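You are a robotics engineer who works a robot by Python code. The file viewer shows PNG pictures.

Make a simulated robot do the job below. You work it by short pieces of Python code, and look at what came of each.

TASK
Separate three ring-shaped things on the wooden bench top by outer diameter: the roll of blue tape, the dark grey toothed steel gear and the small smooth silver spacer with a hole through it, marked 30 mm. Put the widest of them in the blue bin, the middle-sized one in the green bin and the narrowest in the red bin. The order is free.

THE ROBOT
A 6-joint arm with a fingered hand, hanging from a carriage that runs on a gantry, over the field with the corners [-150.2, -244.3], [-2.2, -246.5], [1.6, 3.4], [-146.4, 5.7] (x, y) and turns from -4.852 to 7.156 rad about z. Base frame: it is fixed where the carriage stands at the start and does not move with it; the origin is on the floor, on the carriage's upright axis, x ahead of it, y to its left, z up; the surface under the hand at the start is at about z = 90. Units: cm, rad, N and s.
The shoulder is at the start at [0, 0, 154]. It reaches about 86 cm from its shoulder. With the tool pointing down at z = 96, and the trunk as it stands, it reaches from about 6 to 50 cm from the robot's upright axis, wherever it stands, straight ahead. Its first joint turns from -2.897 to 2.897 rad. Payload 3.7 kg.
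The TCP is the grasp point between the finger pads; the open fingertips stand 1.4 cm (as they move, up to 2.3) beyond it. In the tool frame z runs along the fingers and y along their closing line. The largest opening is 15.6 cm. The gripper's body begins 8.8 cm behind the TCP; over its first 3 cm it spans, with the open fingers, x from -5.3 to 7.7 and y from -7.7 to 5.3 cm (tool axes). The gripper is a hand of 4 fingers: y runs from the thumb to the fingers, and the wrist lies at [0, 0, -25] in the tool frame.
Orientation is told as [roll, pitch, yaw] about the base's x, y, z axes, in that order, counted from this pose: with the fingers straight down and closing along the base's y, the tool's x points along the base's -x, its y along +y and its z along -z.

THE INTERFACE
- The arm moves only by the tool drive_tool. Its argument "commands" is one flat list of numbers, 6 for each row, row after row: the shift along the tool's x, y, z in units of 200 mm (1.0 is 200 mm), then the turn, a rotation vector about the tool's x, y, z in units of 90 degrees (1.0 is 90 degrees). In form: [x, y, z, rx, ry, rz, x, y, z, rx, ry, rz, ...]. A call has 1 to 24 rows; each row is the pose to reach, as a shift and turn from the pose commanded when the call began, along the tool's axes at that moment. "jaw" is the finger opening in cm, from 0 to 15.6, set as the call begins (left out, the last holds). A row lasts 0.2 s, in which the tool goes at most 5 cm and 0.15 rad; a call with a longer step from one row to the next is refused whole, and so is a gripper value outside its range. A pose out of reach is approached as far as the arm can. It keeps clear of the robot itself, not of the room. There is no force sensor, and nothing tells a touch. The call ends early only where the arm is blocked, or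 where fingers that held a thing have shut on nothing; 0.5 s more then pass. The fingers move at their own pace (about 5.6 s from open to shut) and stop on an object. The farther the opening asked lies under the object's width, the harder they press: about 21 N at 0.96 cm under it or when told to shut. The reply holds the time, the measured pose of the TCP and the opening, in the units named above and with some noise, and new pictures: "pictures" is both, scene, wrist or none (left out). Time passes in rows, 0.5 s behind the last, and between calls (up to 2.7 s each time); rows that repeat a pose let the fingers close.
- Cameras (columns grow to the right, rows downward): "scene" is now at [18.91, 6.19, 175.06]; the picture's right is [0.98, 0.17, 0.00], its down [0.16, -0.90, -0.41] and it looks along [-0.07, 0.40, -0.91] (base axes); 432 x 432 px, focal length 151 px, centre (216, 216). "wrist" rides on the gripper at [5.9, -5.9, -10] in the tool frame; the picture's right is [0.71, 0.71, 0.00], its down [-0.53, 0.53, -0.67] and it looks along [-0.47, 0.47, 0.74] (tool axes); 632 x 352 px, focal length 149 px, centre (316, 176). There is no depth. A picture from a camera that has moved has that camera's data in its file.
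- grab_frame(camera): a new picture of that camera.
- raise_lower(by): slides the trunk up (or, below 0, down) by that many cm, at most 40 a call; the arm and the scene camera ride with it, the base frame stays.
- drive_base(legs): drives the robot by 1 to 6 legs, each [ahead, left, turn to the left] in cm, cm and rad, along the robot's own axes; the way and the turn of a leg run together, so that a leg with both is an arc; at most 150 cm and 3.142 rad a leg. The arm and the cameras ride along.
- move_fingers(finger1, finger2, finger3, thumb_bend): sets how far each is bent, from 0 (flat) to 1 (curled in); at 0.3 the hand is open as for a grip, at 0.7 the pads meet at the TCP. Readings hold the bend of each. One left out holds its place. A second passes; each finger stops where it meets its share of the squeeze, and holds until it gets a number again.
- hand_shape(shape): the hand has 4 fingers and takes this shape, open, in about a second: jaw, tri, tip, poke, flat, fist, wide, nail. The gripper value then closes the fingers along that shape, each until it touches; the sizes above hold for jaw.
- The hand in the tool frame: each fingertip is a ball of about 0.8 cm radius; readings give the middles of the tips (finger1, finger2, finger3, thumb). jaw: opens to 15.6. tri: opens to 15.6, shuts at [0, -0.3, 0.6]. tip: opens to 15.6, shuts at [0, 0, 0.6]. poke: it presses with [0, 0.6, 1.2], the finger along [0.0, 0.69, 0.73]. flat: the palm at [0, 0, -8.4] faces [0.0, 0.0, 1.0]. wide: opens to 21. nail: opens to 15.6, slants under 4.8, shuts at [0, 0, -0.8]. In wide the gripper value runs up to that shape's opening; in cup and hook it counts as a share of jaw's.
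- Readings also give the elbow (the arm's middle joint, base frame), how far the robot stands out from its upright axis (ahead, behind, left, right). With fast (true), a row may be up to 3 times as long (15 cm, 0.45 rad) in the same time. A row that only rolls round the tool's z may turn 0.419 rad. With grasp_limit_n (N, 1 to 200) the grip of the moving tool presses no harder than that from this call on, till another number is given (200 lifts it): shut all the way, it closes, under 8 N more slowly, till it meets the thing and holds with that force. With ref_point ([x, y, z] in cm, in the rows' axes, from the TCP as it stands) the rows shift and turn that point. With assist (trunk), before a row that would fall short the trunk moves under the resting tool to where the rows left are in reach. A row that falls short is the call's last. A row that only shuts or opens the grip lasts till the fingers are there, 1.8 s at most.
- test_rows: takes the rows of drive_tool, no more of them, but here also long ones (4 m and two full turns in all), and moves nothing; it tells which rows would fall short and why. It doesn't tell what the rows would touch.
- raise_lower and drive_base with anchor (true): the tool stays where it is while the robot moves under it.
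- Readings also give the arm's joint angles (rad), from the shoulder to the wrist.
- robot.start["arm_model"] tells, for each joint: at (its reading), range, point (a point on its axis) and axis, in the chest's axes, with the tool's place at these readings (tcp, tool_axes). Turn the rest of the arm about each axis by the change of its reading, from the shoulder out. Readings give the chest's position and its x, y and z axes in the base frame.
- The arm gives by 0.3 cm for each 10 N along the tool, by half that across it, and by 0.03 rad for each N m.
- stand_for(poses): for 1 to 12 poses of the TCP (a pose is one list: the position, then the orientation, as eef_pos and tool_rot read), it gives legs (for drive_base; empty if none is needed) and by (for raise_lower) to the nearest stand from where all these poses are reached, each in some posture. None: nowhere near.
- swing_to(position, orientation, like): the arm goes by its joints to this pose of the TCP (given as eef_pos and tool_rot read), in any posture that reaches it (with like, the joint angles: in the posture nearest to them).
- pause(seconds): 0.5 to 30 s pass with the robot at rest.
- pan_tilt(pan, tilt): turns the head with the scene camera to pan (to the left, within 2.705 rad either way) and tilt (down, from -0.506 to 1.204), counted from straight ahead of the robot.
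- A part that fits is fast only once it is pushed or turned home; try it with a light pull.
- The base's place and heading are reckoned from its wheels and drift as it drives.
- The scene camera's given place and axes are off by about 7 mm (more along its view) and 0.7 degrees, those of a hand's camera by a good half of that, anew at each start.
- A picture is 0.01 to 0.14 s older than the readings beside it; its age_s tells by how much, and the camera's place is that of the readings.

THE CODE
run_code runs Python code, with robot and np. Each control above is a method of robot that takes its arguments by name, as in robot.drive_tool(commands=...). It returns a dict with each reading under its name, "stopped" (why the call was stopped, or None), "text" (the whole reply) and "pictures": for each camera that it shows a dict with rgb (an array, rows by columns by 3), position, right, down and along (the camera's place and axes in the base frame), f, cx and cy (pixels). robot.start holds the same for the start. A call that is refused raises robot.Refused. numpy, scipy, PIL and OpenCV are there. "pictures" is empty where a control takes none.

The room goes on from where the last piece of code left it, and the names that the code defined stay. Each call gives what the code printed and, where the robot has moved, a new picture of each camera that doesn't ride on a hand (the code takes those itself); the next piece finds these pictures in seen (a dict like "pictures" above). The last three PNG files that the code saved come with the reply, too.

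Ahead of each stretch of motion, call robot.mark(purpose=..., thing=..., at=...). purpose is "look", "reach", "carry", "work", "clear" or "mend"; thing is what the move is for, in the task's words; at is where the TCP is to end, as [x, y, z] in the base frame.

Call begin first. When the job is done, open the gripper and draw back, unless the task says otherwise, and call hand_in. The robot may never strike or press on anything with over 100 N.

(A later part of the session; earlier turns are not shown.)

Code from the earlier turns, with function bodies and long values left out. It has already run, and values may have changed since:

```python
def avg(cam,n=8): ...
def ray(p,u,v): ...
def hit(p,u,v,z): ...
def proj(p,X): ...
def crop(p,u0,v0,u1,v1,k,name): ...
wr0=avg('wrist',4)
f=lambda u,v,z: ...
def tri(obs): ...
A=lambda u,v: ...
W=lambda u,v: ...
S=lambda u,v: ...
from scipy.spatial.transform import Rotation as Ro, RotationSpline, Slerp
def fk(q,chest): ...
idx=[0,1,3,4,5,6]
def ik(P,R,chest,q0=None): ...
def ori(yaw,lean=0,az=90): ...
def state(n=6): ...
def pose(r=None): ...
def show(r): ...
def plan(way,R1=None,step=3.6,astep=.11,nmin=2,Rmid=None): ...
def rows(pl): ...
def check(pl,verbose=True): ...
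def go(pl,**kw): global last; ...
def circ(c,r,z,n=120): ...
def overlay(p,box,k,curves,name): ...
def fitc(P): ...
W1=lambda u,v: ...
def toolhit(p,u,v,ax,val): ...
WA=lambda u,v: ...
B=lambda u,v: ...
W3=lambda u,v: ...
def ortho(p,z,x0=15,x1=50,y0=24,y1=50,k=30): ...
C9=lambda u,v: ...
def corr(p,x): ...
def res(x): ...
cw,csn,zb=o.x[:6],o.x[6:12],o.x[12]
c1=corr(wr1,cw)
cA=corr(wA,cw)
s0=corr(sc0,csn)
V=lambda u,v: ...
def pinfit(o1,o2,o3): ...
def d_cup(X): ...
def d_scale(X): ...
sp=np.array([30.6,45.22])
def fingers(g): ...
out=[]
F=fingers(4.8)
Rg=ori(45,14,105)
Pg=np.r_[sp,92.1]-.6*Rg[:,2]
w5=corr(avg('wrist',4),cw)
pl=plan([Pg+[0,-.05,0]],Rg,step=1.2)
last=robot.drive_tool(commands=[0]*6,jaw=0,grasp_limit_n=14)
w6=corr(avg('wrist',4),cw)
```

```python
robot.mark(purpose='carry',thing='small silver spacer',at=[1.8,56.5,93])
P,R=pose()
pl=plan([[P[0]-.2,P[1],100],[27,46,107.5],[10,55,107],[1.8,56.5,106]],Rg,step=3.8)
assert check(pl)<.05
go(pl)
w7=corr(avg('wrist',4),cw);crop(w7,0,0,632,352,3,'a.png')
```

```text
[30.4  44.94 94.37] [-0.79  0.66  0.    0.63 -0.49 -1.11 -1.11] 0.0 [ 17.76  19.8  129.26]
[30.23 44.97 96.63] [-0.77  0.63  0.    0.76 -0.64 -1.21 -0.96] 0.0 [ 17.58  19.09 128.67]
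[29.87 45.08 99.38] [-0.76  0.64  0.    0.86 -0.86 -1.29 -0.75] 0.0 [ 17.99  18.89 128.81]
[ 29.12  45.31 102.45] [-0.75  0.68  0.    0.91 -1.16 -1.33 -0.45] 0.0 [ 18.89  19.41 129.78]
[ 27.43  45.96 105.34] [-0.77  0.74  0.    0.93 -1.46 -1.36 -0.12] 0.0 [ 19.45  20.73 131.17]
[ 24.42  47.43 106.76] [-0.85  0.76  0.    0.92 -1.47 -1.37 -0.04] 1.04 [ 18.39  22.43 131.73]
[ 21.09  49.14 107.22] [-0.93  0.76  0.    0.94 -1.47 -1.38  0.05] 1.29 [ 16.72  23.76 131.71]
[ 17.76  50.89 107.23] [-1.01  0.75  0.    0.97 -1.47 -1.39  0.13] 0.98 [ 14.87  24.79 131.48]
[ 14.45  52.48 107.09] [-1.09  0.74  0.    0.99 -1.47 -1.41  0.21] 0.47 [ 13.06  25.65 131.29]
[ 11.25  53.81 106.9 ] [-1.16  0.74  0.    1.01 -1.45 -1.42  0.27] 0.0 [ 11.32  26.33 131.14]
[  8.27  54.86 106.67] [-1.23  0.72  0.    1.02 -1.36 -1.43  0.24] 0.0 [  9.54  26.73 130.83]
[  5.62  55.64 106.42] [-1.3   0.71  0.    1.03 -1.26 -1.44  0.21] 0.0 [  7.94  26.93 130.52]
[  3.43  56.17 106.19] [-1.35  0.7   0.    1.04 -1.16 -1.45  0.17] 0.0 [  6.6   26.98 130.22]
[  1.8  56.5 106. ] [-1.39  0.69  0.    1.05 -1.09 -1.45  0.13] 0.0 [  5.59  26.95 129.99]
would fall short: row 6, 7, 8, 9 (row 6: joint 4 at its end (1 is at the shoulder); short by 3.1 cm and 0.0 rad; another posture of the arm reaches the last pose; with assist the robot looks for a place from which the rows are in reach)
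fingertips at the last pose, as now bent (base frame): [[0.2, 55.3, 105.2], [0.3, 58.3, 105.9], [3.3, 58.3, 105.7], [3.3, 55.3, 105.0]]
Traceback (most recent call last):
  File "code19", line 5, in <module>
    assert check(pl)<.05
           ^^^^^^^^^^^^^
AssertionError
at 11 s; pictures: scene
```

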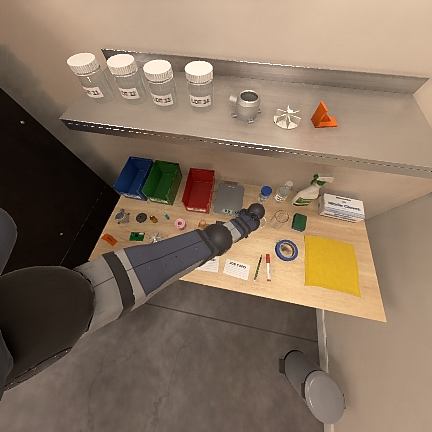

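```python
def azim(P): c=last['chest position'];return np.degrees(np.arctan2(P[1]-c[1],P[0]-c[0]))
def radial(pl,yaws,leans,blend=8):
    """lean in the arm's plane; yaw and lean are (shares, values) along the path"""
    P0,Rc=pose();Ps=pl[0];L=np.cumsum(np.linalg.norm(np.diff(np.vstack([P0,Ps]),axis=0),axis=1))
    D=Ro.from_matrix(Rc@ori(yaws[1][0],leans[1][0],azim(P0)).T).as_rotvec()
    Rs=[Ro.from_rotvec(D*max(0,1-l/blend)).as_matrix()@ori(np.interp(l/L[-1],*yaws),np.interp(l/L[-1],*leans),azim(p)) for p,l in zip(Ps,L)]
    return Ps,np.array(Rs)
pl=radial(plan([[P[0]-.2,P[1],100],[27,46,107.5],[10,55,107],[2.1,56.5,106]],Rg,step=3.8),([0,1],[45,45]),([0,1],[14,14]),blend=10)
assert check(pl)<.05
go(pl)
w7=corr(avg('wrist',4),cw);crop(w7,0,0,632,352,3,'a.png')
```

```text
[30.4  44.94 94.36] [-0.81  0.62  0.    0.71 -0.44 -1.14 -1.13] 0.0 [ 16.73  19.44 128.36]
[30.24 44.97 96.61] [-0.83  0.56  0.    0.92 -0.48 -1.27 -1.06] 0.0 [ 15.27  18.47 126.95]
[29.87 45.07 99.33] [-0.86  0.51  0.    1.11 -0.49 -1.39 -1.  ] 0.0 [ 13.94  17.89 125.98]
[ 29.15  45.3  102.38] [-0.93  0.46  0.    1.3  -0.34 -1.52 -1.09] 0.0 [ 12.09  17.67 125.09]
[ 27.5   45.93 105.28] [-1.02  0.45  0.    1.43  0.   -1.63 -1.34] 0.0 [ 10.54  18.28 124.87]
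[ 24.52  47.37 106.73] [-1.09  0.45  0.    1.48  0.   -1.69 -1.27] 0.0 [  9.55  18.92 124.91]
[ 21.22  49.07 107.22] [-1.16  0.46  0.    1.49  0.   -1.7  -1.2 ] 0.0 [  8.43  19.67 125.03]
[ 17.91  50.81 107.23] [-1.23  0.47  0.    1.47  0.   -1.69 -1.12] 0.0 [  7.3   20.5  125.26]
[ 14.63  52.41 107.1 ] [-1.3   0.49  0.    1.44  0.   -1.68 -1.05] 0.0 [  6.17  21.33 125.55]
[ 11.46  53.75 106.91] [-1.37  0.5   0.    1.4   0.   -1.66 -0.99] 0.0 [  5.04  22.07 125.87]
[  8.51  54.82 106.68] [-1.43  0.52  0.    1.36 -0.   -1.64 -0.93] 0.0 [  3.97  22.71 126.19]
[  5.89  55.62 106.43] [-1.48  0.53  0.    1.33 -0.   -1.62 -0.87] 0.0 [  2.99  23.23 126.48]
[  3.71  56.16 106.2 ] [-1.52  0.54  0.    1.3  -0.   -1.6  -0.83] 0.0 [  2.16  23.61 126.72]
[  2.1  56.5 106. ] [-1.55  0.55  0.    1.28 -0.   -1.58 -0.8 ] 0.0 [  1.54  23.86 126.9 ]
would fall short: row 6, 7, 8 (row 6: joint 4 at its end (1 is at the shoulder); short by 1.3 cm and 0.0 rad; another posture of the arm reaches the last pose; with assist the robot looks for a place from which the rows are in reach)
fingertips at the last pose, as now bent (base frame): [[0.6, 55.3, 105.1], [0.7, 58.3, 105.8], [3.6, 58.3, 105.8], [3.7, 55.3, 105.1]]
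{'t': 12.7, 'stopped': None, 'eef_pos': [25.57, 47.15, 106.18], 'tool_rot': [0.066, -0.238, 0.772], 'finger_gap': 2.83, 'bend': [0.63, 0.64, 0.64, 0.62], 'fingertips': [[2.19, 0.04, 0.59], [-0.05, 2.13, 0.66], [-2.05, -0.01, 0.58], [0.05, -2.24, 0.57]], 'joint angles': [-0.906, 0.649, 0.0, 1.161, -1.457, -1.538, 0.017], 'chest position': [1.19, 3.04, 153.94], 'robot x, y, heading': [1.3, 3.17, 0.005]}
at 13 s; pictures: scene, a.png
```

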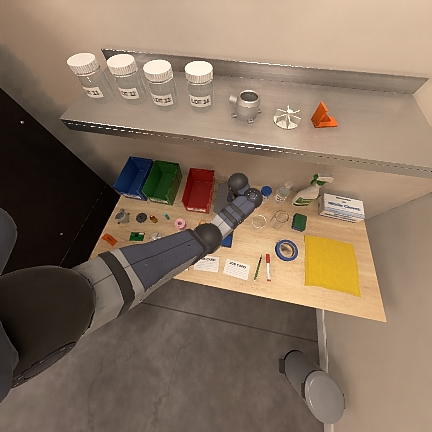

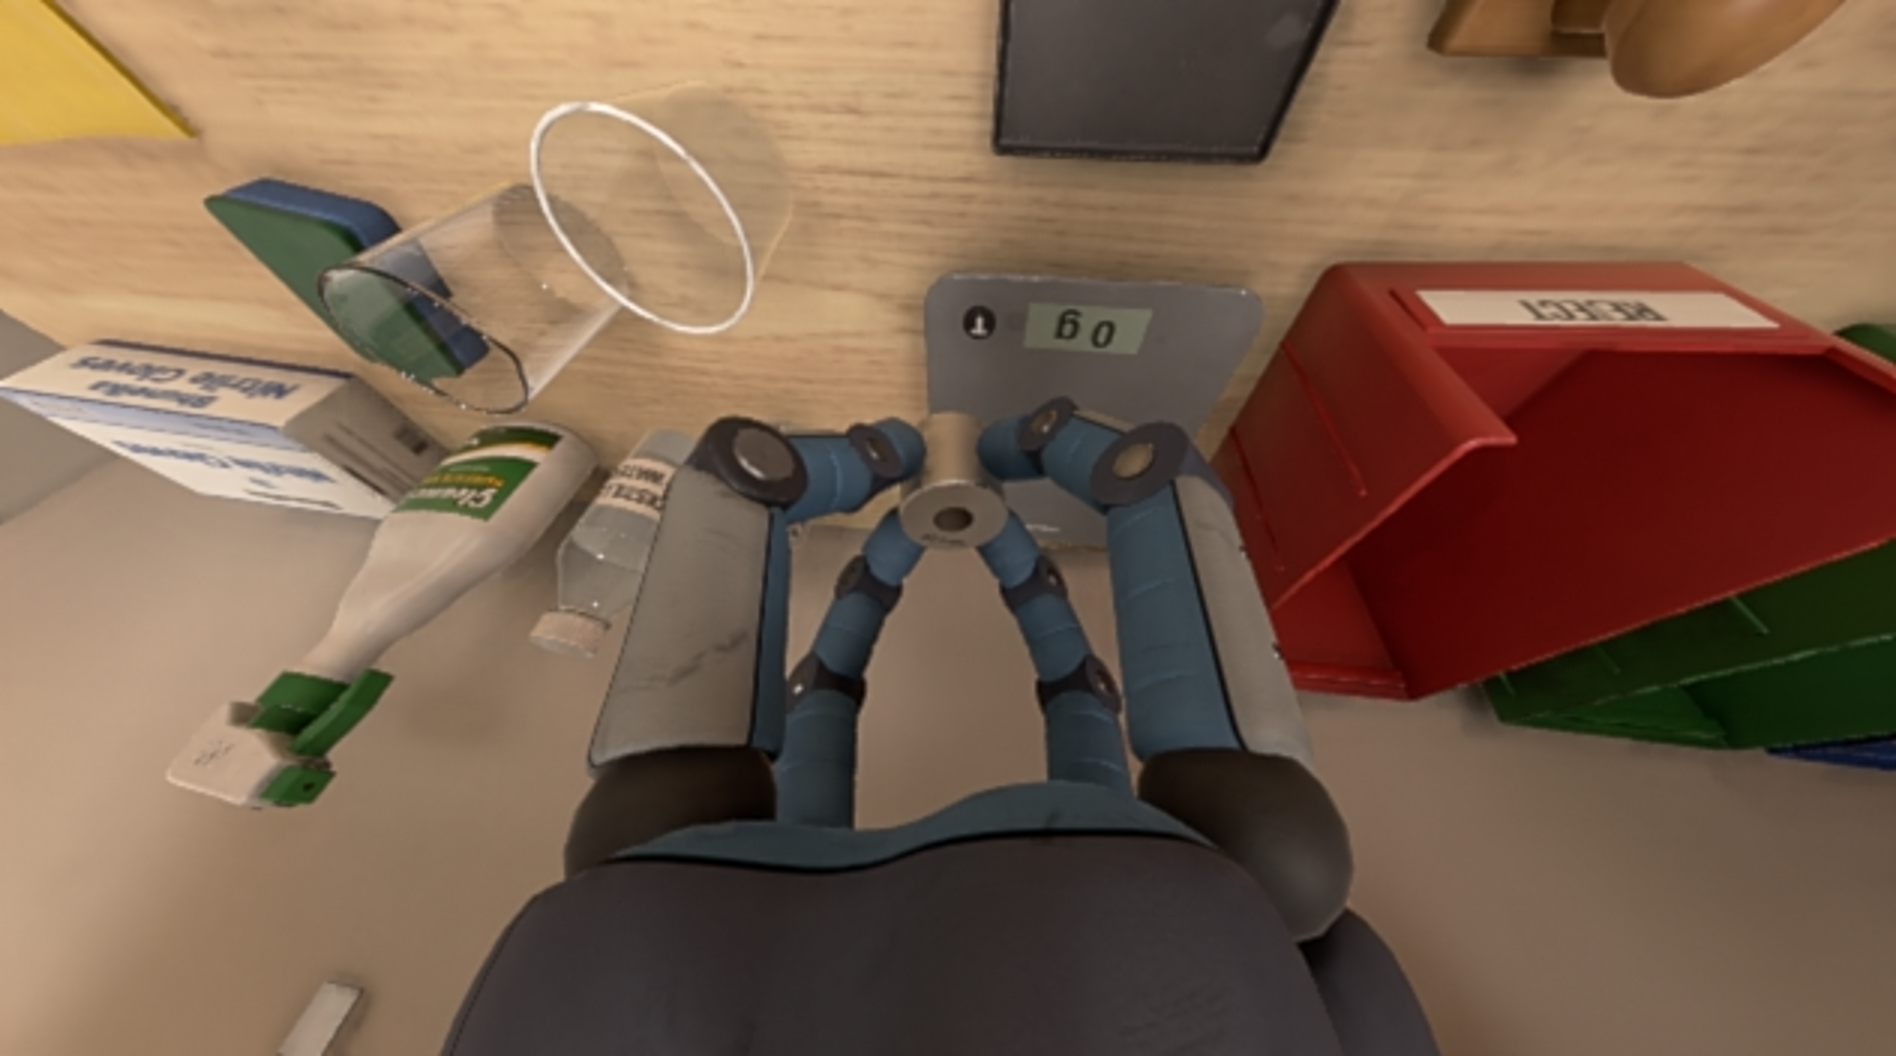

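```python
def trace(pl,q=None,chest=None,start=None,sub=5):
    q=np.array(last['joint angles']) if q is None else q;chest=last['chest position'] if chest is None else chest
    Pp,Rp=start or pose();o=[]
    for Pn,Rn in zip(*pl):
        sl=Slerp([0,1],Ro.from_matrix(np.array([Rp,Rn])))
        for t in np.linspace(0,1,sub+1)[1:]: q,e,el=ik(Pp+(Pn-Pp)*t,sl(t).as_matrix(),chest,q)
        o.append(np.r_[Pn,q[idx],e,el]);Pp,Rp=Pn,Rn
    return np.array(o)
def check(pl,verbose=True):
    T=trace(pl);tx=robot.test_rows(commands=rows(pl))['text']
    ok=tx.startswith('every row is in reach')
    if verbose or not ok: print(T);print(tx)
    return T[:,9].max() if ok else 9
np.set_printoptions(linewidth=160)
def hity(p,u,v,y):
    d=ray(p,u,v);o=np.array(p['position']);return o+d*(y-o[1])/d[1]
print('wall',hit(w7,830/3,528/3,90),hit(w7,300/3,472/3,90),'bracket',hity(w7,345/3,985/3,72.5),hity(w7,305/3,1055/3,72.5))
print('red',[hit(w7,u/3,v/3,102.3) for u,v in[(1516,441),(1472,441),(1412,698)]],[hit(w7,u/3,v/3,90) for u,v in[(1332,264),(1685,262)]])
for lean in (14,17,20):
    pl=radial(plan([[11,54.5,106.6],[2.1,56.5,105.8]],Rg,step=3.8),([0,1],[45,45]),([0,.6,1],[14,lean,lean]),blend=4)
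    T=trace(pl);print(lean,T[:,6],T[:,7],T[:,9].max(),robot.test_rows(commands=rows(pl))['text'][:60])
```

```text
wall [39.86 73.2  90.  ] [98.87 72.12 90.  ] bracket [ 58.4   72.5  124.89] [ 58.13  72.5  127.54]
red [array([  8.9 ,  46.59, 102.3 ]), array([ 10.02,  46.71, 102.3 ]), array([ -5.43,  68.78, 102.3 ])] [array([ 9.52, 47.02, 90.  ]), array([-4.41, 46.34, 90.  ])]
14 [-1.47 -1.47 -1.47 -1.41 -1.32 -1.2  -1.05 -0.9  -0.77] [-1.53 -1.53 -1.53 -1.53 -1.53 -1.53 -1.53 -1.53 -1.53] 0.08904183526042099 every row is in reach
fingertips at the last pose, as now be
17 [-1.47 -1.47 -1.45 -1.38 -1.26 -1.11 -0.94 -0.75 -0.57] [-1.53 -1.53 -1.53 -1.52 -1.52 -1.52 -1.52 -1.52 -1.52] 0.04592847274825616 every row is in reach
fingertips at the last pose, as now be
20 [-1.47 -1.46 -1.41 -1.3  -1.11 -0.91 -0.66 -0.3   0.  ] [-1.53 -1.53 -1.52 -1.52 -1.51 -1.51 -1.51 -1.51 -1.51] 0.016759704740355142 every row is in reach
fingertips at the last pose, as now be
at 13 s; pictures: scene
```

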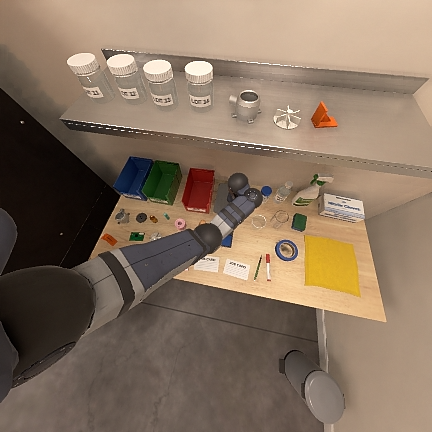

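```python
pl=radial(plan([[14,56,106.8],[2.1,57,105.6]],Rg,step=3.8),([0,1],[45,45]),([0,1],[14,14]),blend=4)
assert check(pl)<.1
go(pl)
w8=corr(avg('wrist',4),cw)
def binbox(FL,FR,BR,BL,z): return np.array([[*a,z] for a in (FL,FR,BR,BL,FL)])
overlay(w8,(0,0,632,352),3,[circ((2.1,57),1.5,90.3)],'a.png')
```

```text
[[ 24.14  48.21 106.25  -0.94   0.65   1.15  -1.43  -1.53   0.02   0.    15.04  21.97 129.16]
 [ 22.01  49.68 106.33  -0.99   0.66   1.15  -1.38  -1.53   0.02   0.    14.09  22.74 129.24]
 [ 19.3   51.36 106.38  -1.06   0.66   1.14  -1.3   -1.53   0.     0.    12.75  23.53 129.22]
 [ 16.18  53.01 106.38  -1.13   0.65   1.14  -1.19  -1.53  -0.03   0.    11.15  24.25 129.14]
 [ 12.84  54.47 106.31  -1.21   0.65   1.15  -1.07  -1.53  -0.07   0.     9.39  24.8  128.97]
 [  9.49  55.61 106.17  -1.29   0.64   1.15  -0.93  -1.53  -0.13   0.     7.57  25.13 128.73]
 [  6.41  56.38 105.98  -1.36   0.62   1.16  -0.79  -1.53  -0.2    0.     5.86  25.23 128.44]
 [  3.86  56.81 105.77  -1.43   0.61   1.17  -0.66  -1.53  -0.27   0.     4.39  25.17 128.17]
 [  2.1   57.   105.6   -1.47   0.6    1.18  -0.55  -1.53  -0.33   0.     3.33  25.05 127.95]]
every row is in reach
fingertips at the last pose, as now bent (base frame): [[0.6, 55.5, 104.7], [0.6, 58.5, 105.4], [3.5, 58.4, 105.4], [3.7, 55.5, 104.7]]
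{'t': 15.0, 'stopped': None, 'eef_pos': [1.94, 57.12, 105.51], 'tool_rot': [0.171, -0.172, 0.777], 'finger_gap': 2.82, 'bend': [0.63, 0.64, 0.64, 0.62], 'fingertips': [[2.19, 0.04, 0.59], [-0.05, 2.13, 0.66], [-2.05, -0.01, 0.58], [0.05, -2.24, 0.57]], 'joint angles': [-1.475, 0.604, 0.0, 1.171, -0.557, -1.527, -0.33], 'chest position': [1.19, 3.04, 153.94], 'robot x, y, heading': [1.3, 3.17, 0.005]}
at 15 s; pictures: scene, a.png
```

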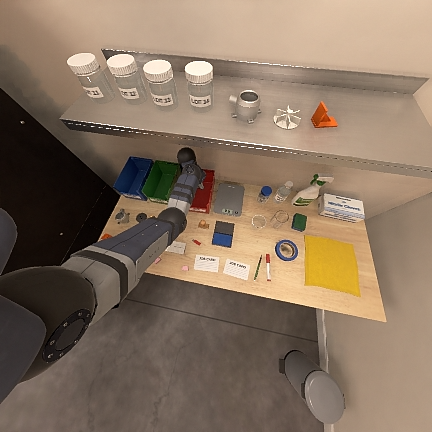

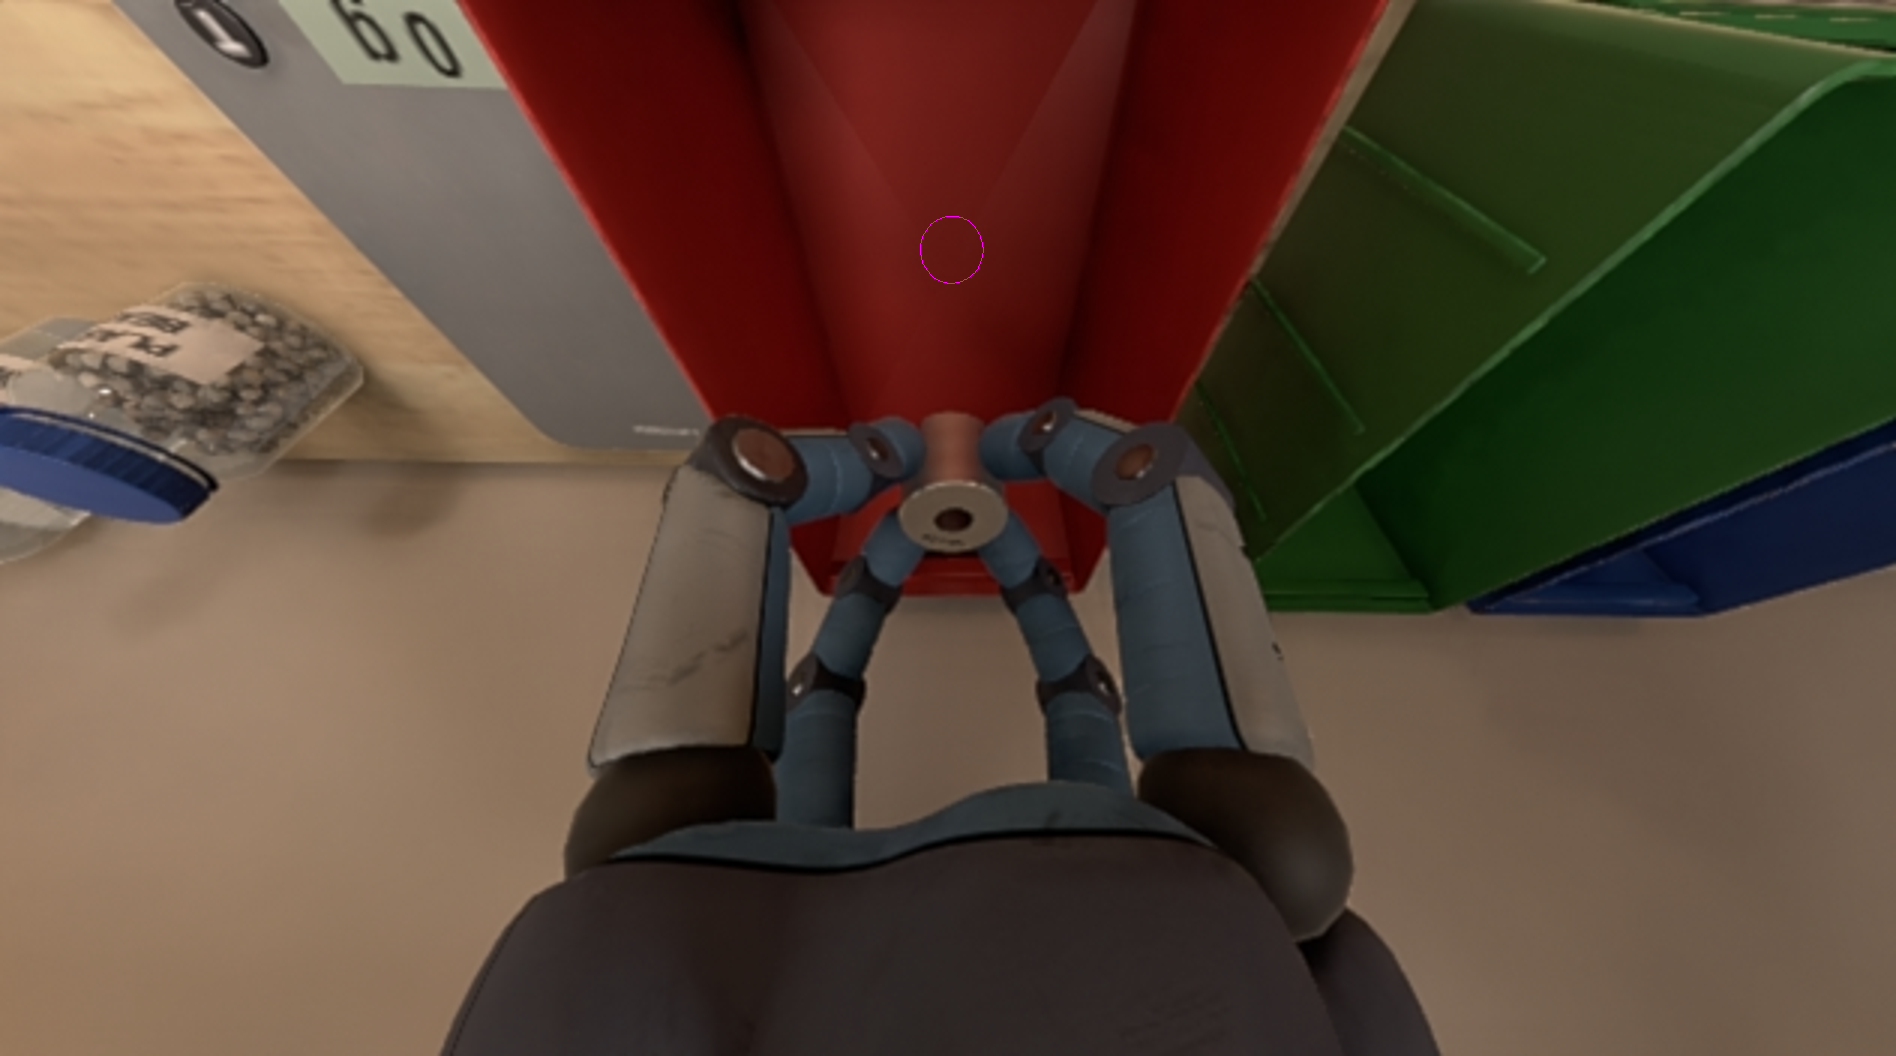

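```python
h=lambda u,v,z:hit(w8,u/3,v/3,z)
print('rim',[h(*a,102.2) for a in[(467,0),(713,415),(1385,0),(1170,420),(822,595),(1082,595)]])
for z in (90.3,91): print('floor',[h(*a,z) for a in[(748,30),(850,420),(1135,40),(1060,390)]])
c0=corr(wr0,cw)
print('red BL',tri([(w8,1082/3,595/3),(w7,1412/3,700/3),(c1,1440/3,893/3)]))
print('green',[h(*a,102.2) for a in[(1850,68),(1260,556),(1435,610)]],'blue',[h(*a,102.2) for a in[(1475,613),(1705,616)]])
crop(w8,280,125,355,200,14,'a.png');crop(w6,280,125,355,200,14,'b.png')
```

```text
rim [array([ 10.11,  47.91, 102.2 ]), array([  9.85,  56.62, 102.2 ]), array([ -4.61,  47.69, 102.2 ]), array([ -4.98,  56.58, 102.2 ]), array([  9.32,  70.16, 102.2 ]), array([ -5.63,  69.86, 102.2 ])]
floor [array([ 9.31, 49.93, 90.3 ]), array([ 8.79, 67.8 , 90.3 ]), array([-4.17, 49.97, 90.3 ]), array([-4.92, 65.06, 90.3 ])]
floor [array([ 9.1 , 49.83, 91.  ]), array([ 8.59, 67.15, 91.  ]), array([-3.97, 49.86, 91.  ]), array([-4.7, 64.5, 91. ])]
red BL (array([ -5.32,  68.62, 102.56]), [array([ 0.48, -1.25]), array([0.67, 0.39]), array([-0.82,  0.7 ])])
green [array([-13.34,  48.33, 102.2 ]), array([-13.16,  65.26, 102.2 ]), array([-27.72,  71.56, 102.2 ])] blue [array([-30.61,  71.97, 102.2 ]), array([-45.38,  72.14, 102.2 ])]
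at 15 s; pictures: a.png, b.png
```

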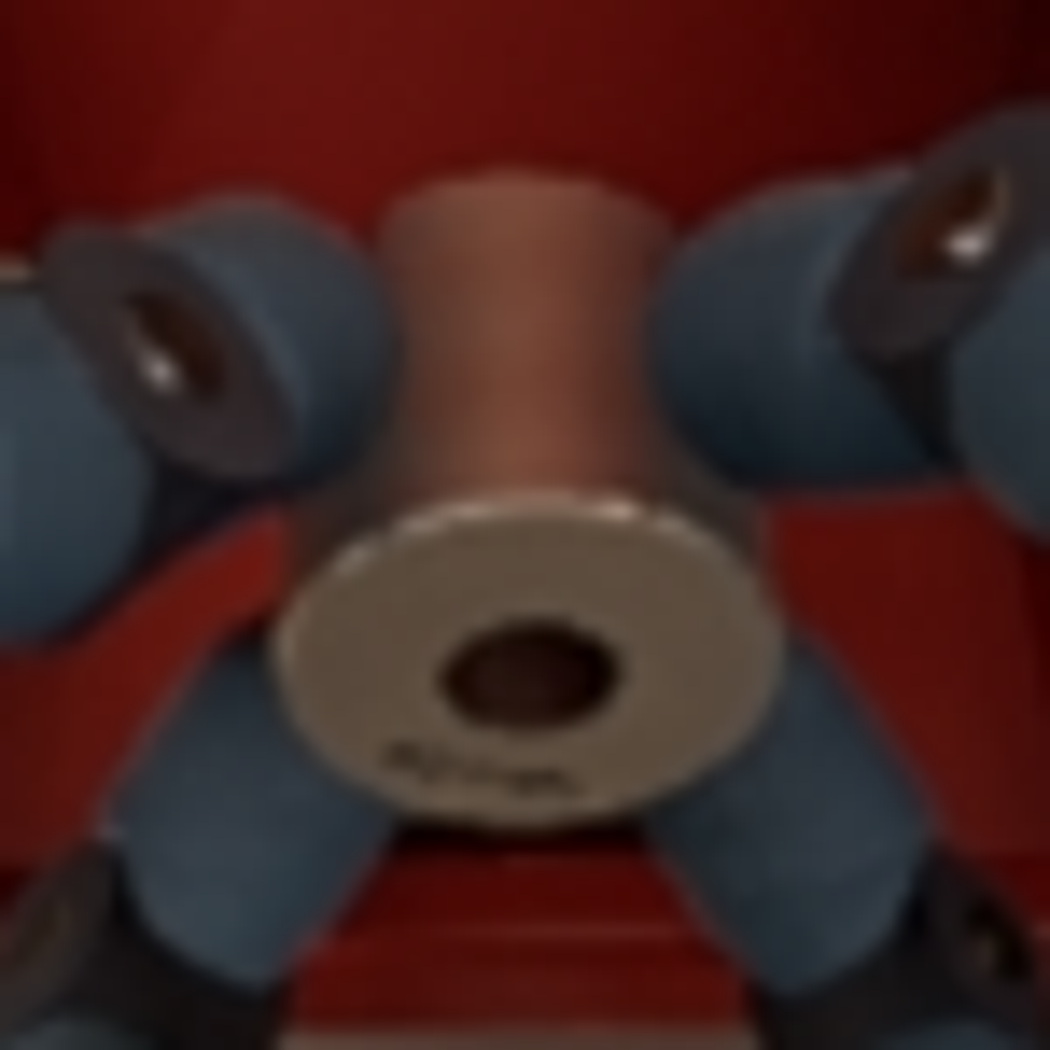

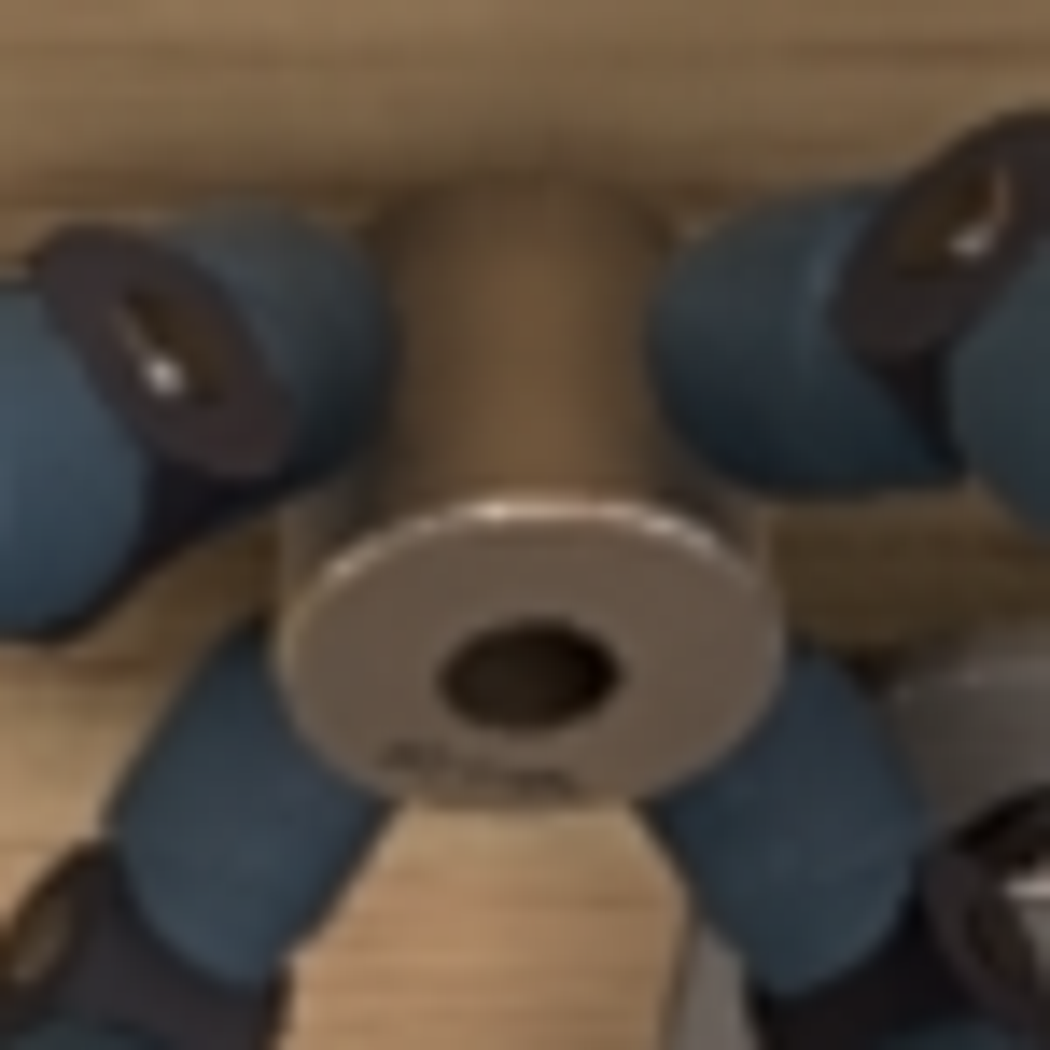

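```python
pl=radial(plan([[2.3,56.8,101],[2.3,56.7,93.05]],Rg,step=2.6),([0,1],[45,46]),([0,1],[14,14]),blend=3)
assert check(pl)<.1
go(pl)
w9=corr(avg('wrist',4),cw);crop(w9,0,0,632,352,3,'a.png');crop(w9,280,125,355,200,14,'b.png')
```

```text
[[  2.04  57.03 104.07  -1.55   0.57   1.18  -0.04  -1.5   -0.77   0.     1.68  24.24 127.2 ]
 [  2.15  56.92 101.87  -1.55   0.56   1.11   0.    -1.42  -0.81   0.     1.56  24.09 127.08]
 [  2.23  56.83  99.29  -1.55   0.57   1.     0.    -1.32  -0.81   0.     1.6   24.22 127.19]
 [  2.28  56.76  96.7   -1.55   0.59   0.87   0.    -1.21  -0.82   0.     1.63  24.75 127.62]
 [  2.3   56.72  94.49  -1.55   0.62   0.71   0.    -1.09  -0.82   0.     1.65  25.66 128.39]
 [  2.3   56.7   93.05  -1.55   0.66   0.57  -0.    -0.99  -0.82   0.     1.68  26.7  129.36]]
every row is in reach
fingertips at the last pose, as now bent (base frame): [[0.9, 55.1, 92.2], [0.9, 58.1, 92.9], [3.8, 58.0, 92.9], [4.0, 55.1, 92.2]]
{'t': 16.6, 'stopped': None, 'eef_pos': [2.49, 56.54, 93.23], 'tool_rot': [0.173, -0.179, 0.785], 'finger_gap': 2.79, 'bend': [0.63, 0.64, 0.64, 0.62], 'fingertips': [[2.19, 0.04, 0.59], [-0.05, 2.13, 0.66], [-2.05, -0.01, 0.58], [0.05, -2.24, 0.57]], 'joint angles': [-1.545, 0.641, 0.0, 0.618, -0.005, -1.012, -0.82], 'chest position': [1.19, 3.05, 153.89], 'robot x, y, heading': [1.3, 3.17, 0.005]}
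at 17 s; pictures: scene, a.png, b.png
```

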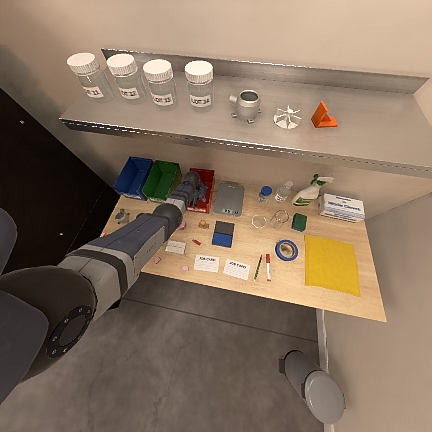

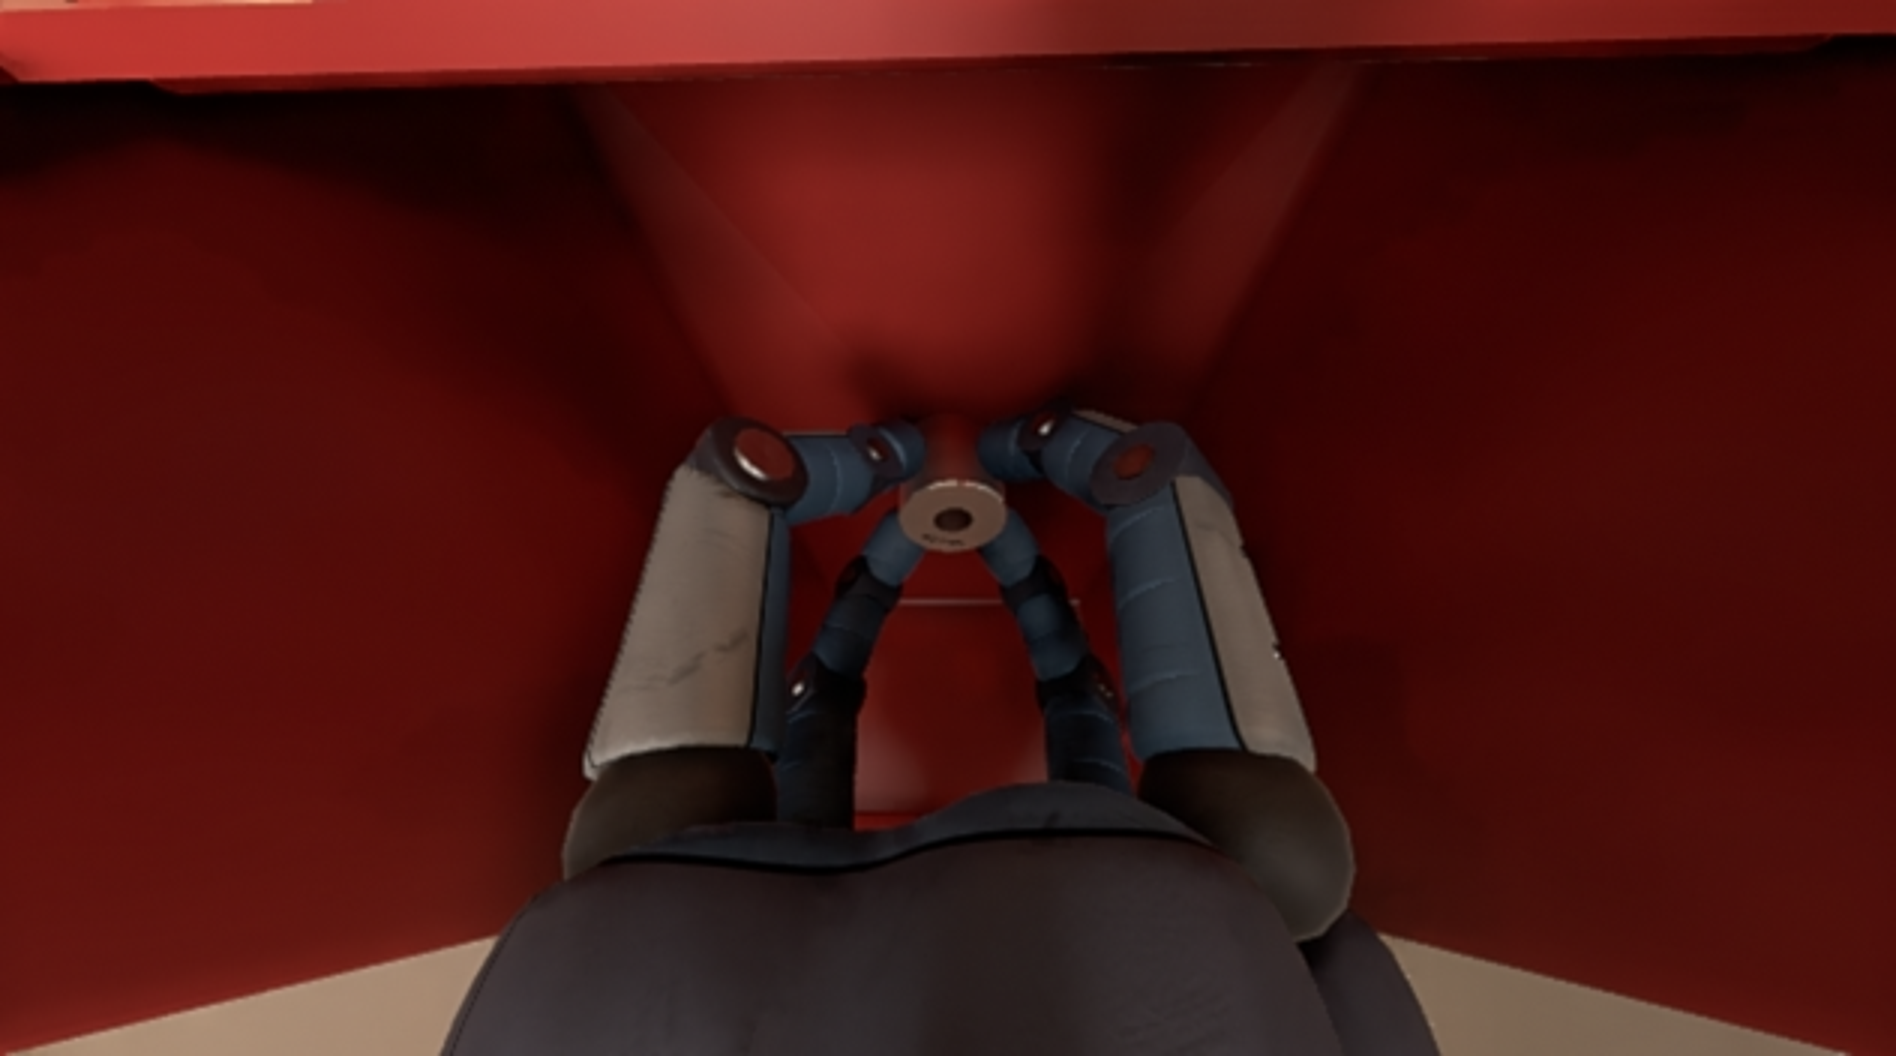

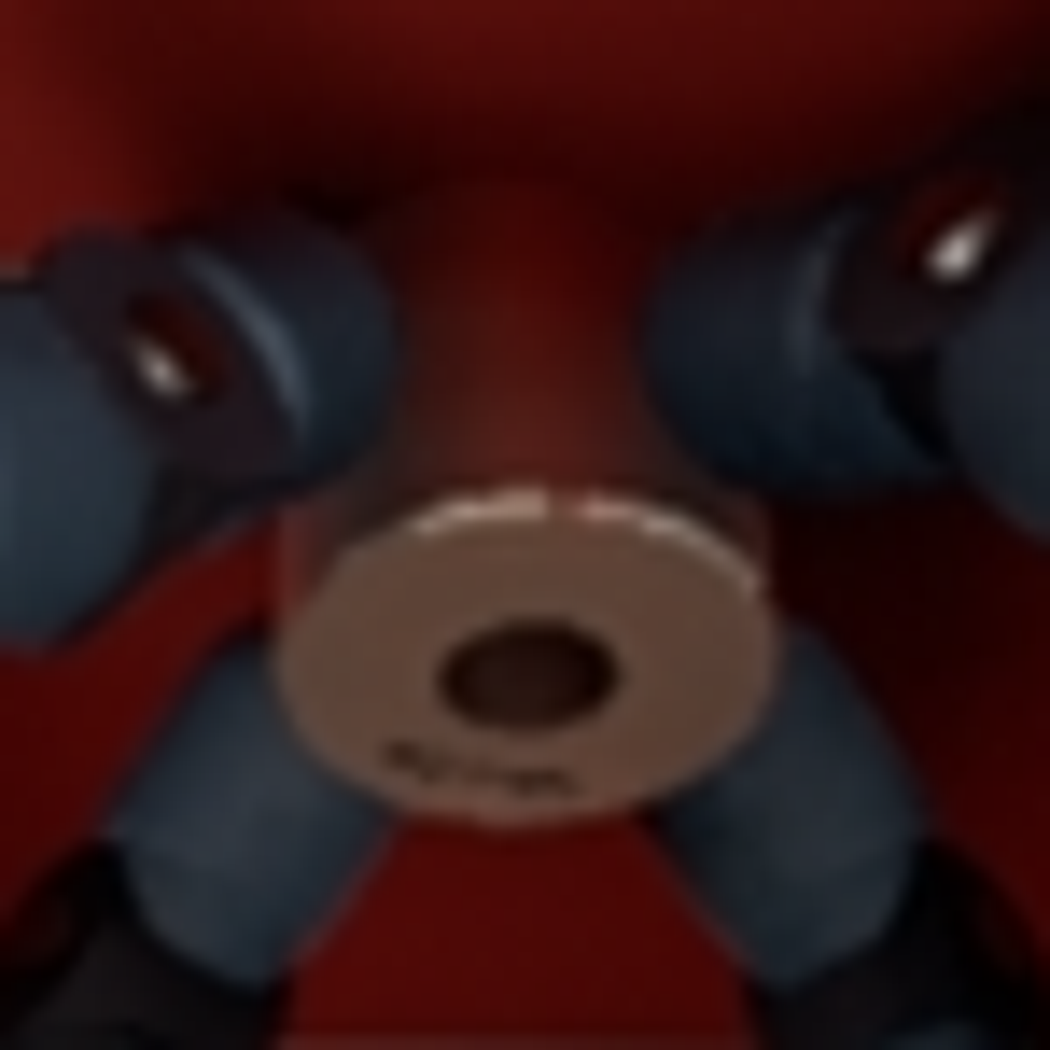

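```python
robot.mark(purpose='clear',thing='small silver spacer',at=[2.4,59.5,105.5])
last=robot.drive_tool(commands=[0]*6,jaw=5.2);show(last)
pl=radial(plan([[2.4,56.5,100],[2.4,59.5,105.5]],Rg,step=3.2),([0,1],[46,45]),([0,1],[14,16]),blend=3)
assert check(pl)<.1
go(pl)
w10=corr(avg('wrist',3),cw);crop(w10,0,0,632,352,2,'a.png')
print('tape bottom',fitc([hit(c1,u/3,v/3,90) for u,v in [(0,10),(100,32),(200,80),(300,152),(390,250),(425,315),(435,355)]]))
print('tape inner',fitc([hit(cA,u/3,v/3,92.4) for u,v in [(35,270),(70,249),(160,268),(260,327),(340,405),(355,440),(310,459),(200,420),(100,350)]]))
print('tape scene',fitc([hit(s0,*B(*a)[1:],92.4) for a in [(861,575),(925,503),(1047,615),(970,690)]]))
tp=np.array([54.6,32.35])
overlay(cA,(0,40,180,180),8,[circ(tp,5.5,90),circ(tp,5.5,92.4),circ(tp,3.8,92.4)],'b.png')
```

```text
{'t': 17.9, 'stopped': None, 'eef_pos': [2.49, 56.53, 93.23], 'tool_rot': [0.173, -0.179, 0.786], 'finger_gap': 5.14, 'bend': [0.57, 0.57, 0.57, 0.57], 'fingertips': [[3.28, 0.07, 0.6], [-0.05, 3.47, 0.6], [-3.36, 0.05, 0.57], [-0.02, -3.4, 0.61]], 'joint angles': [-1.545, 0.641, 0.0, 0.62, -0.005, -1.012, -0.82], 'chest position': [1.19, 3.04, 153.88], 'robot x, y, heading': [1.3, 3.17, 0.005]}
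[[  2.47  56.56  94.71  -1.54   0.6    0.76  -0.01  -1.11  -0.82   0.     1.76  25.08 127.84]
 [  2.45  56.75  96.95  -1.55   0.57   0.9    0.    -1.22  -0.82   0.     1.69  24.36 127.24]
 [  2.42  57.23  99.56  -1.55   0.56   1.01   0.    -1.31  -0.82   0.     1.67  24.17 127.09]
 [  2.41  57.98 102.1   -1.55   0.58   1.08   0.    -1.39  -0.81   0.     1.66  24.56 127.4 ]
 [  2.4   58.83 104.18  -1.55   0.61   1.11   0.    -1.44  -0.81   0.     1.67  25.24 127.97]
 [  2.4   59.5  105.5   -1.55   0.63   1.11   0.    -1.46  -0.81   0.     1.68  25.83 128.49]]
every row is in reach
fingertips at the last pose, as now bent (base frame): [[0.0, 57.4, 104.2], [0.0, 62.0, 105.5], [4.7, 61.9, 105.5], [4.8, 57.3, 104.2]]
{'t': 19.6, 'stopped': None, 'eef_pos': [2.37, 59.41, 105.46], 'tool_rot': [0.199, -0.198, 0.762], 'finger_gap': 5.14, 'bend': [0.57, 0.57, 0.57, 0.57], 'fingertips': [[3.28, 0.07, 0.6], [-0.05, 3.47, 0.6], [-3.34, 0.01, 0.58], [-0.02, -3.4, 0.61]], 'joint angles': [-1.546, 0.63, 0.0, 1.108, -0.021, -1.461, -0.784], 'chest position': [1.19, 3.04, 153.88], 'robot x, y, heading': [1.3, 3.17, 0.005]}
tape bottom (array([54.69, 32.29,  5.52]), np.float64(0.07112057559754259))
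tape inner (array([54.56, 32.2 ,  3.6 ]), np.float64(0.27101375534415917))
tape scene (array([55.01, 32.33,  4.19]), np.float64(0.07417423422597835))
at 20 s; pictures: scene, a.png, b.png
```

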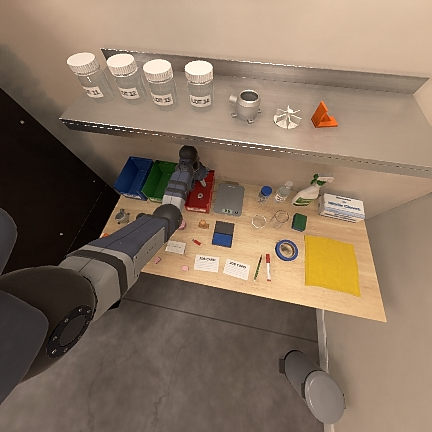

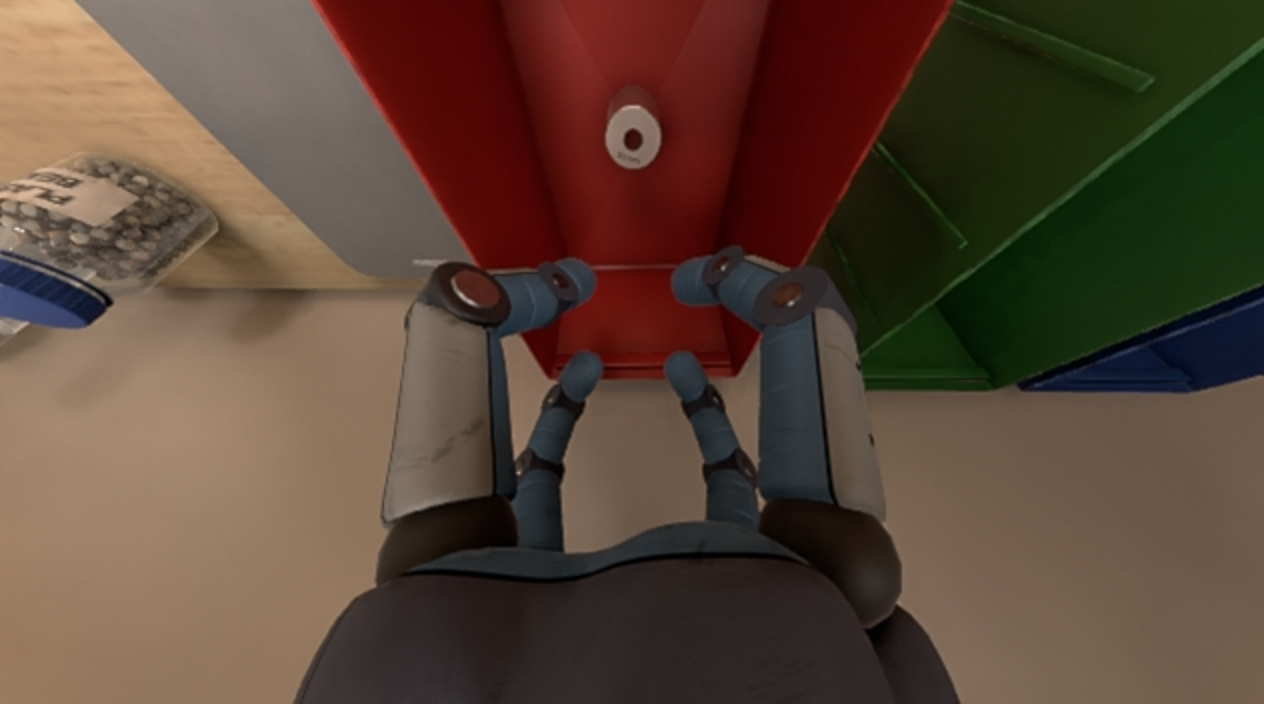

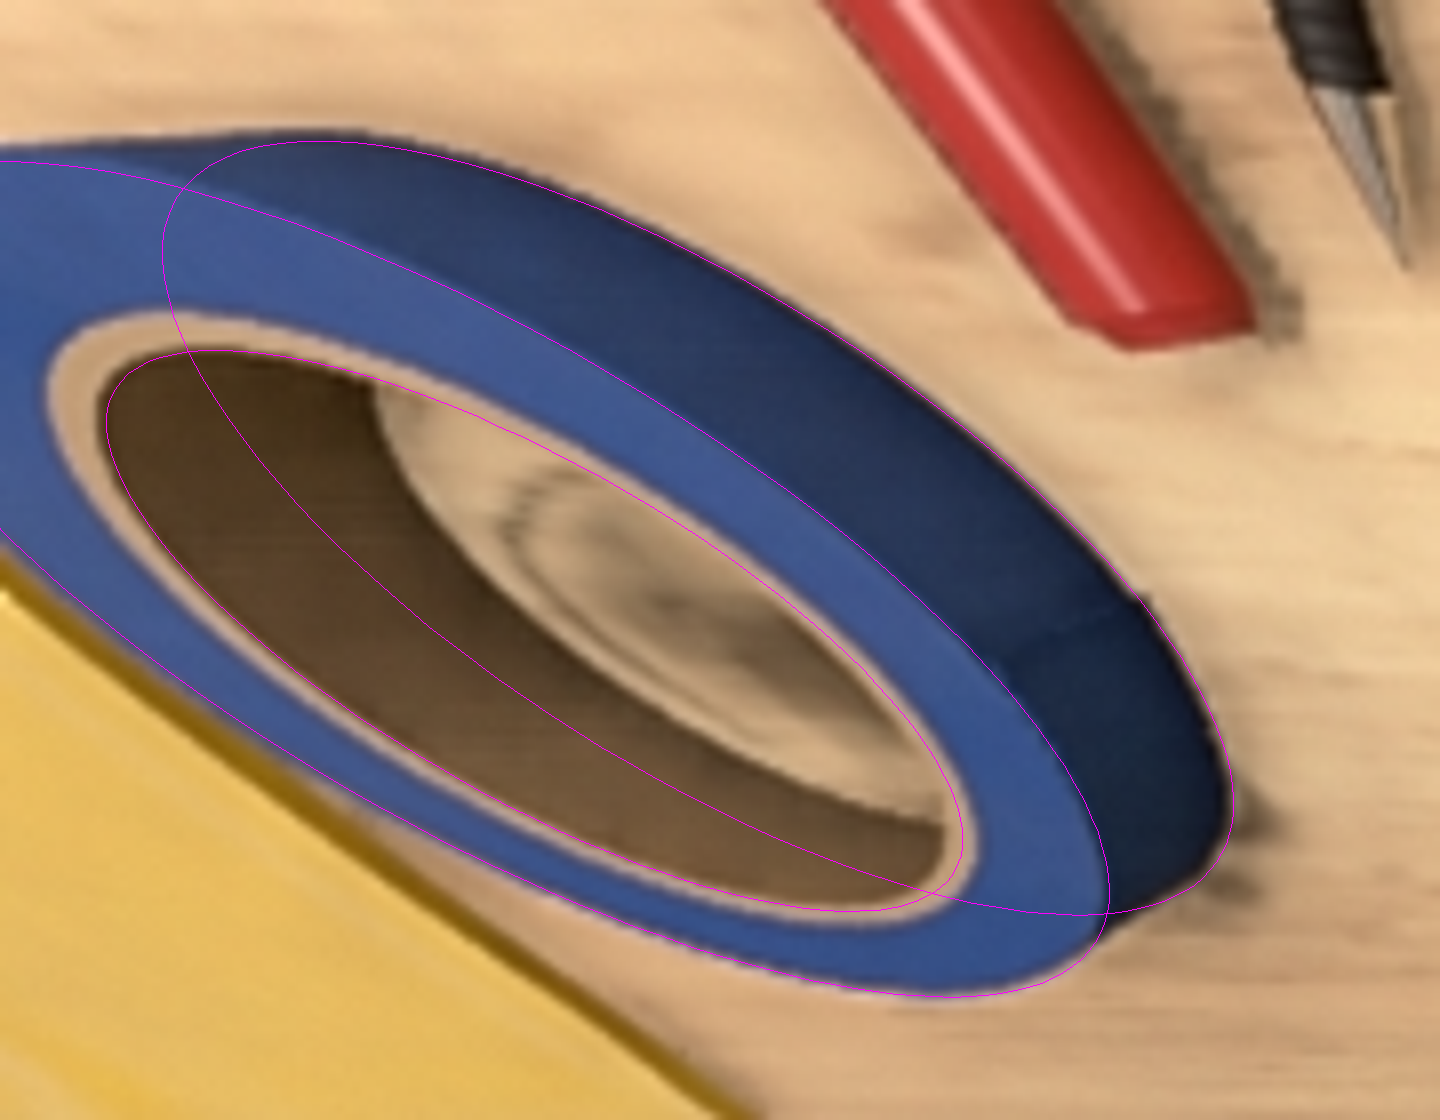

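```python
tp=np.array([54.65,32.3]);az=azim(tp);u=np.array([np.cos(np.radians(az)),np.sin(np.radians(az))]);print(az)
ch=np.array(last['chest position'])
for e in (1.0,1.5):
  for lean in (4,5,6):
    o=[]
    for H in (131,133,135,137,139):
        Rt=ori(az-45,lean,az);Pt=np.r_[tp-e*u,91.45]-.6*Rt[:,2]
        q,er,el=ik(Pt,Rt,[ch[0],ch[1],H]);o.append((H,round(q[3],2),round(q[5],2),round(er,2)))
    print(e,lean,[tuple(map(float,x)) for x in o])
print('beaker',[fitc([hit(w7,a/3,b/3,z) for a,b in[(322,280),(345,264),(430,298),(510,355),(526,400),(500,412),(400,370),(340,320)]]) for z in (99,100,101)])
print('jar cap',tri([S(943,283),(w8,70/3,485/3)]))
```

```text
28.6929945836869
1.0 4 [(131.0, 0.62, -1.61, 0.0), (133.0, 0.52, -1.52, 0.0), (135.0, 0.32, -1.38, 0.0), (137.0, 0.23, -1.29, 0.42), (139.0, 0.23, -1.24, 0.93)]
1.0 5 [(131.0, 0.69, -1.63, 0.0), (133.0, 0.61, -1.55, 0.0), (135.0, 0.48, -1.45, 0.0), (137.0, 0.23, -1.28, 0.12), (139.0, 0.23, -1.23, 0.63)]
1.0 6 [(131.0, 0.75, -1.64, 0.0), (133.0, 0.67, -1.57, 0.0), (135.0, 0.58, -1.48, 0.0), (137.0, 0.42, -1.36, 0.0), (139.0, 0.23, -1.22, 0.33)]
1.5 4 [(131.0, 0.7, -1.65, 0.0), (133.0, 0.62, -1.58, 0.0), (135.0, 0.5, -1.48, 0.0), (137.0, 0.23, -1.3, 0.07), (139.0, 0.23, -1.25, 0.58)]
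1.5 5 [(131.0, 0.75, -1.67, 0.0), (133.0, 0.68, -1.59, 0.0), (135.0, 0.59, -1.51, 0.0), (137.0, 0.44, -1.39, 0.0), (139.0, 0.23, -1.24, 0.28)]
1.5 6 [(131.0, 0.81, -1.68, 0.0), (133.0, 0.74, -1.61, 0.0), (135.0, 0.66, -1.53, 0.0), (137.0, 0.54, -1.43, 0.0), (139.0, 0.29, -1.26, 0.0)]
beaker [(array([49.84, 48.39,  3.52]), np.float64(0.1560251320783408)), (array([48.19, 47.64,  3.29]), np.float64(0.14578902100287383)), (array([46.53, 46.89,  3.06]), np.float64(0.13555290989761648))]
jar cap (array([ 40.31,  62.38, 101.14]), [array([-0.02,  0.42]), array([1.56, 1.78])])
at 20 s; pictures: none, as the robot has not moved
```

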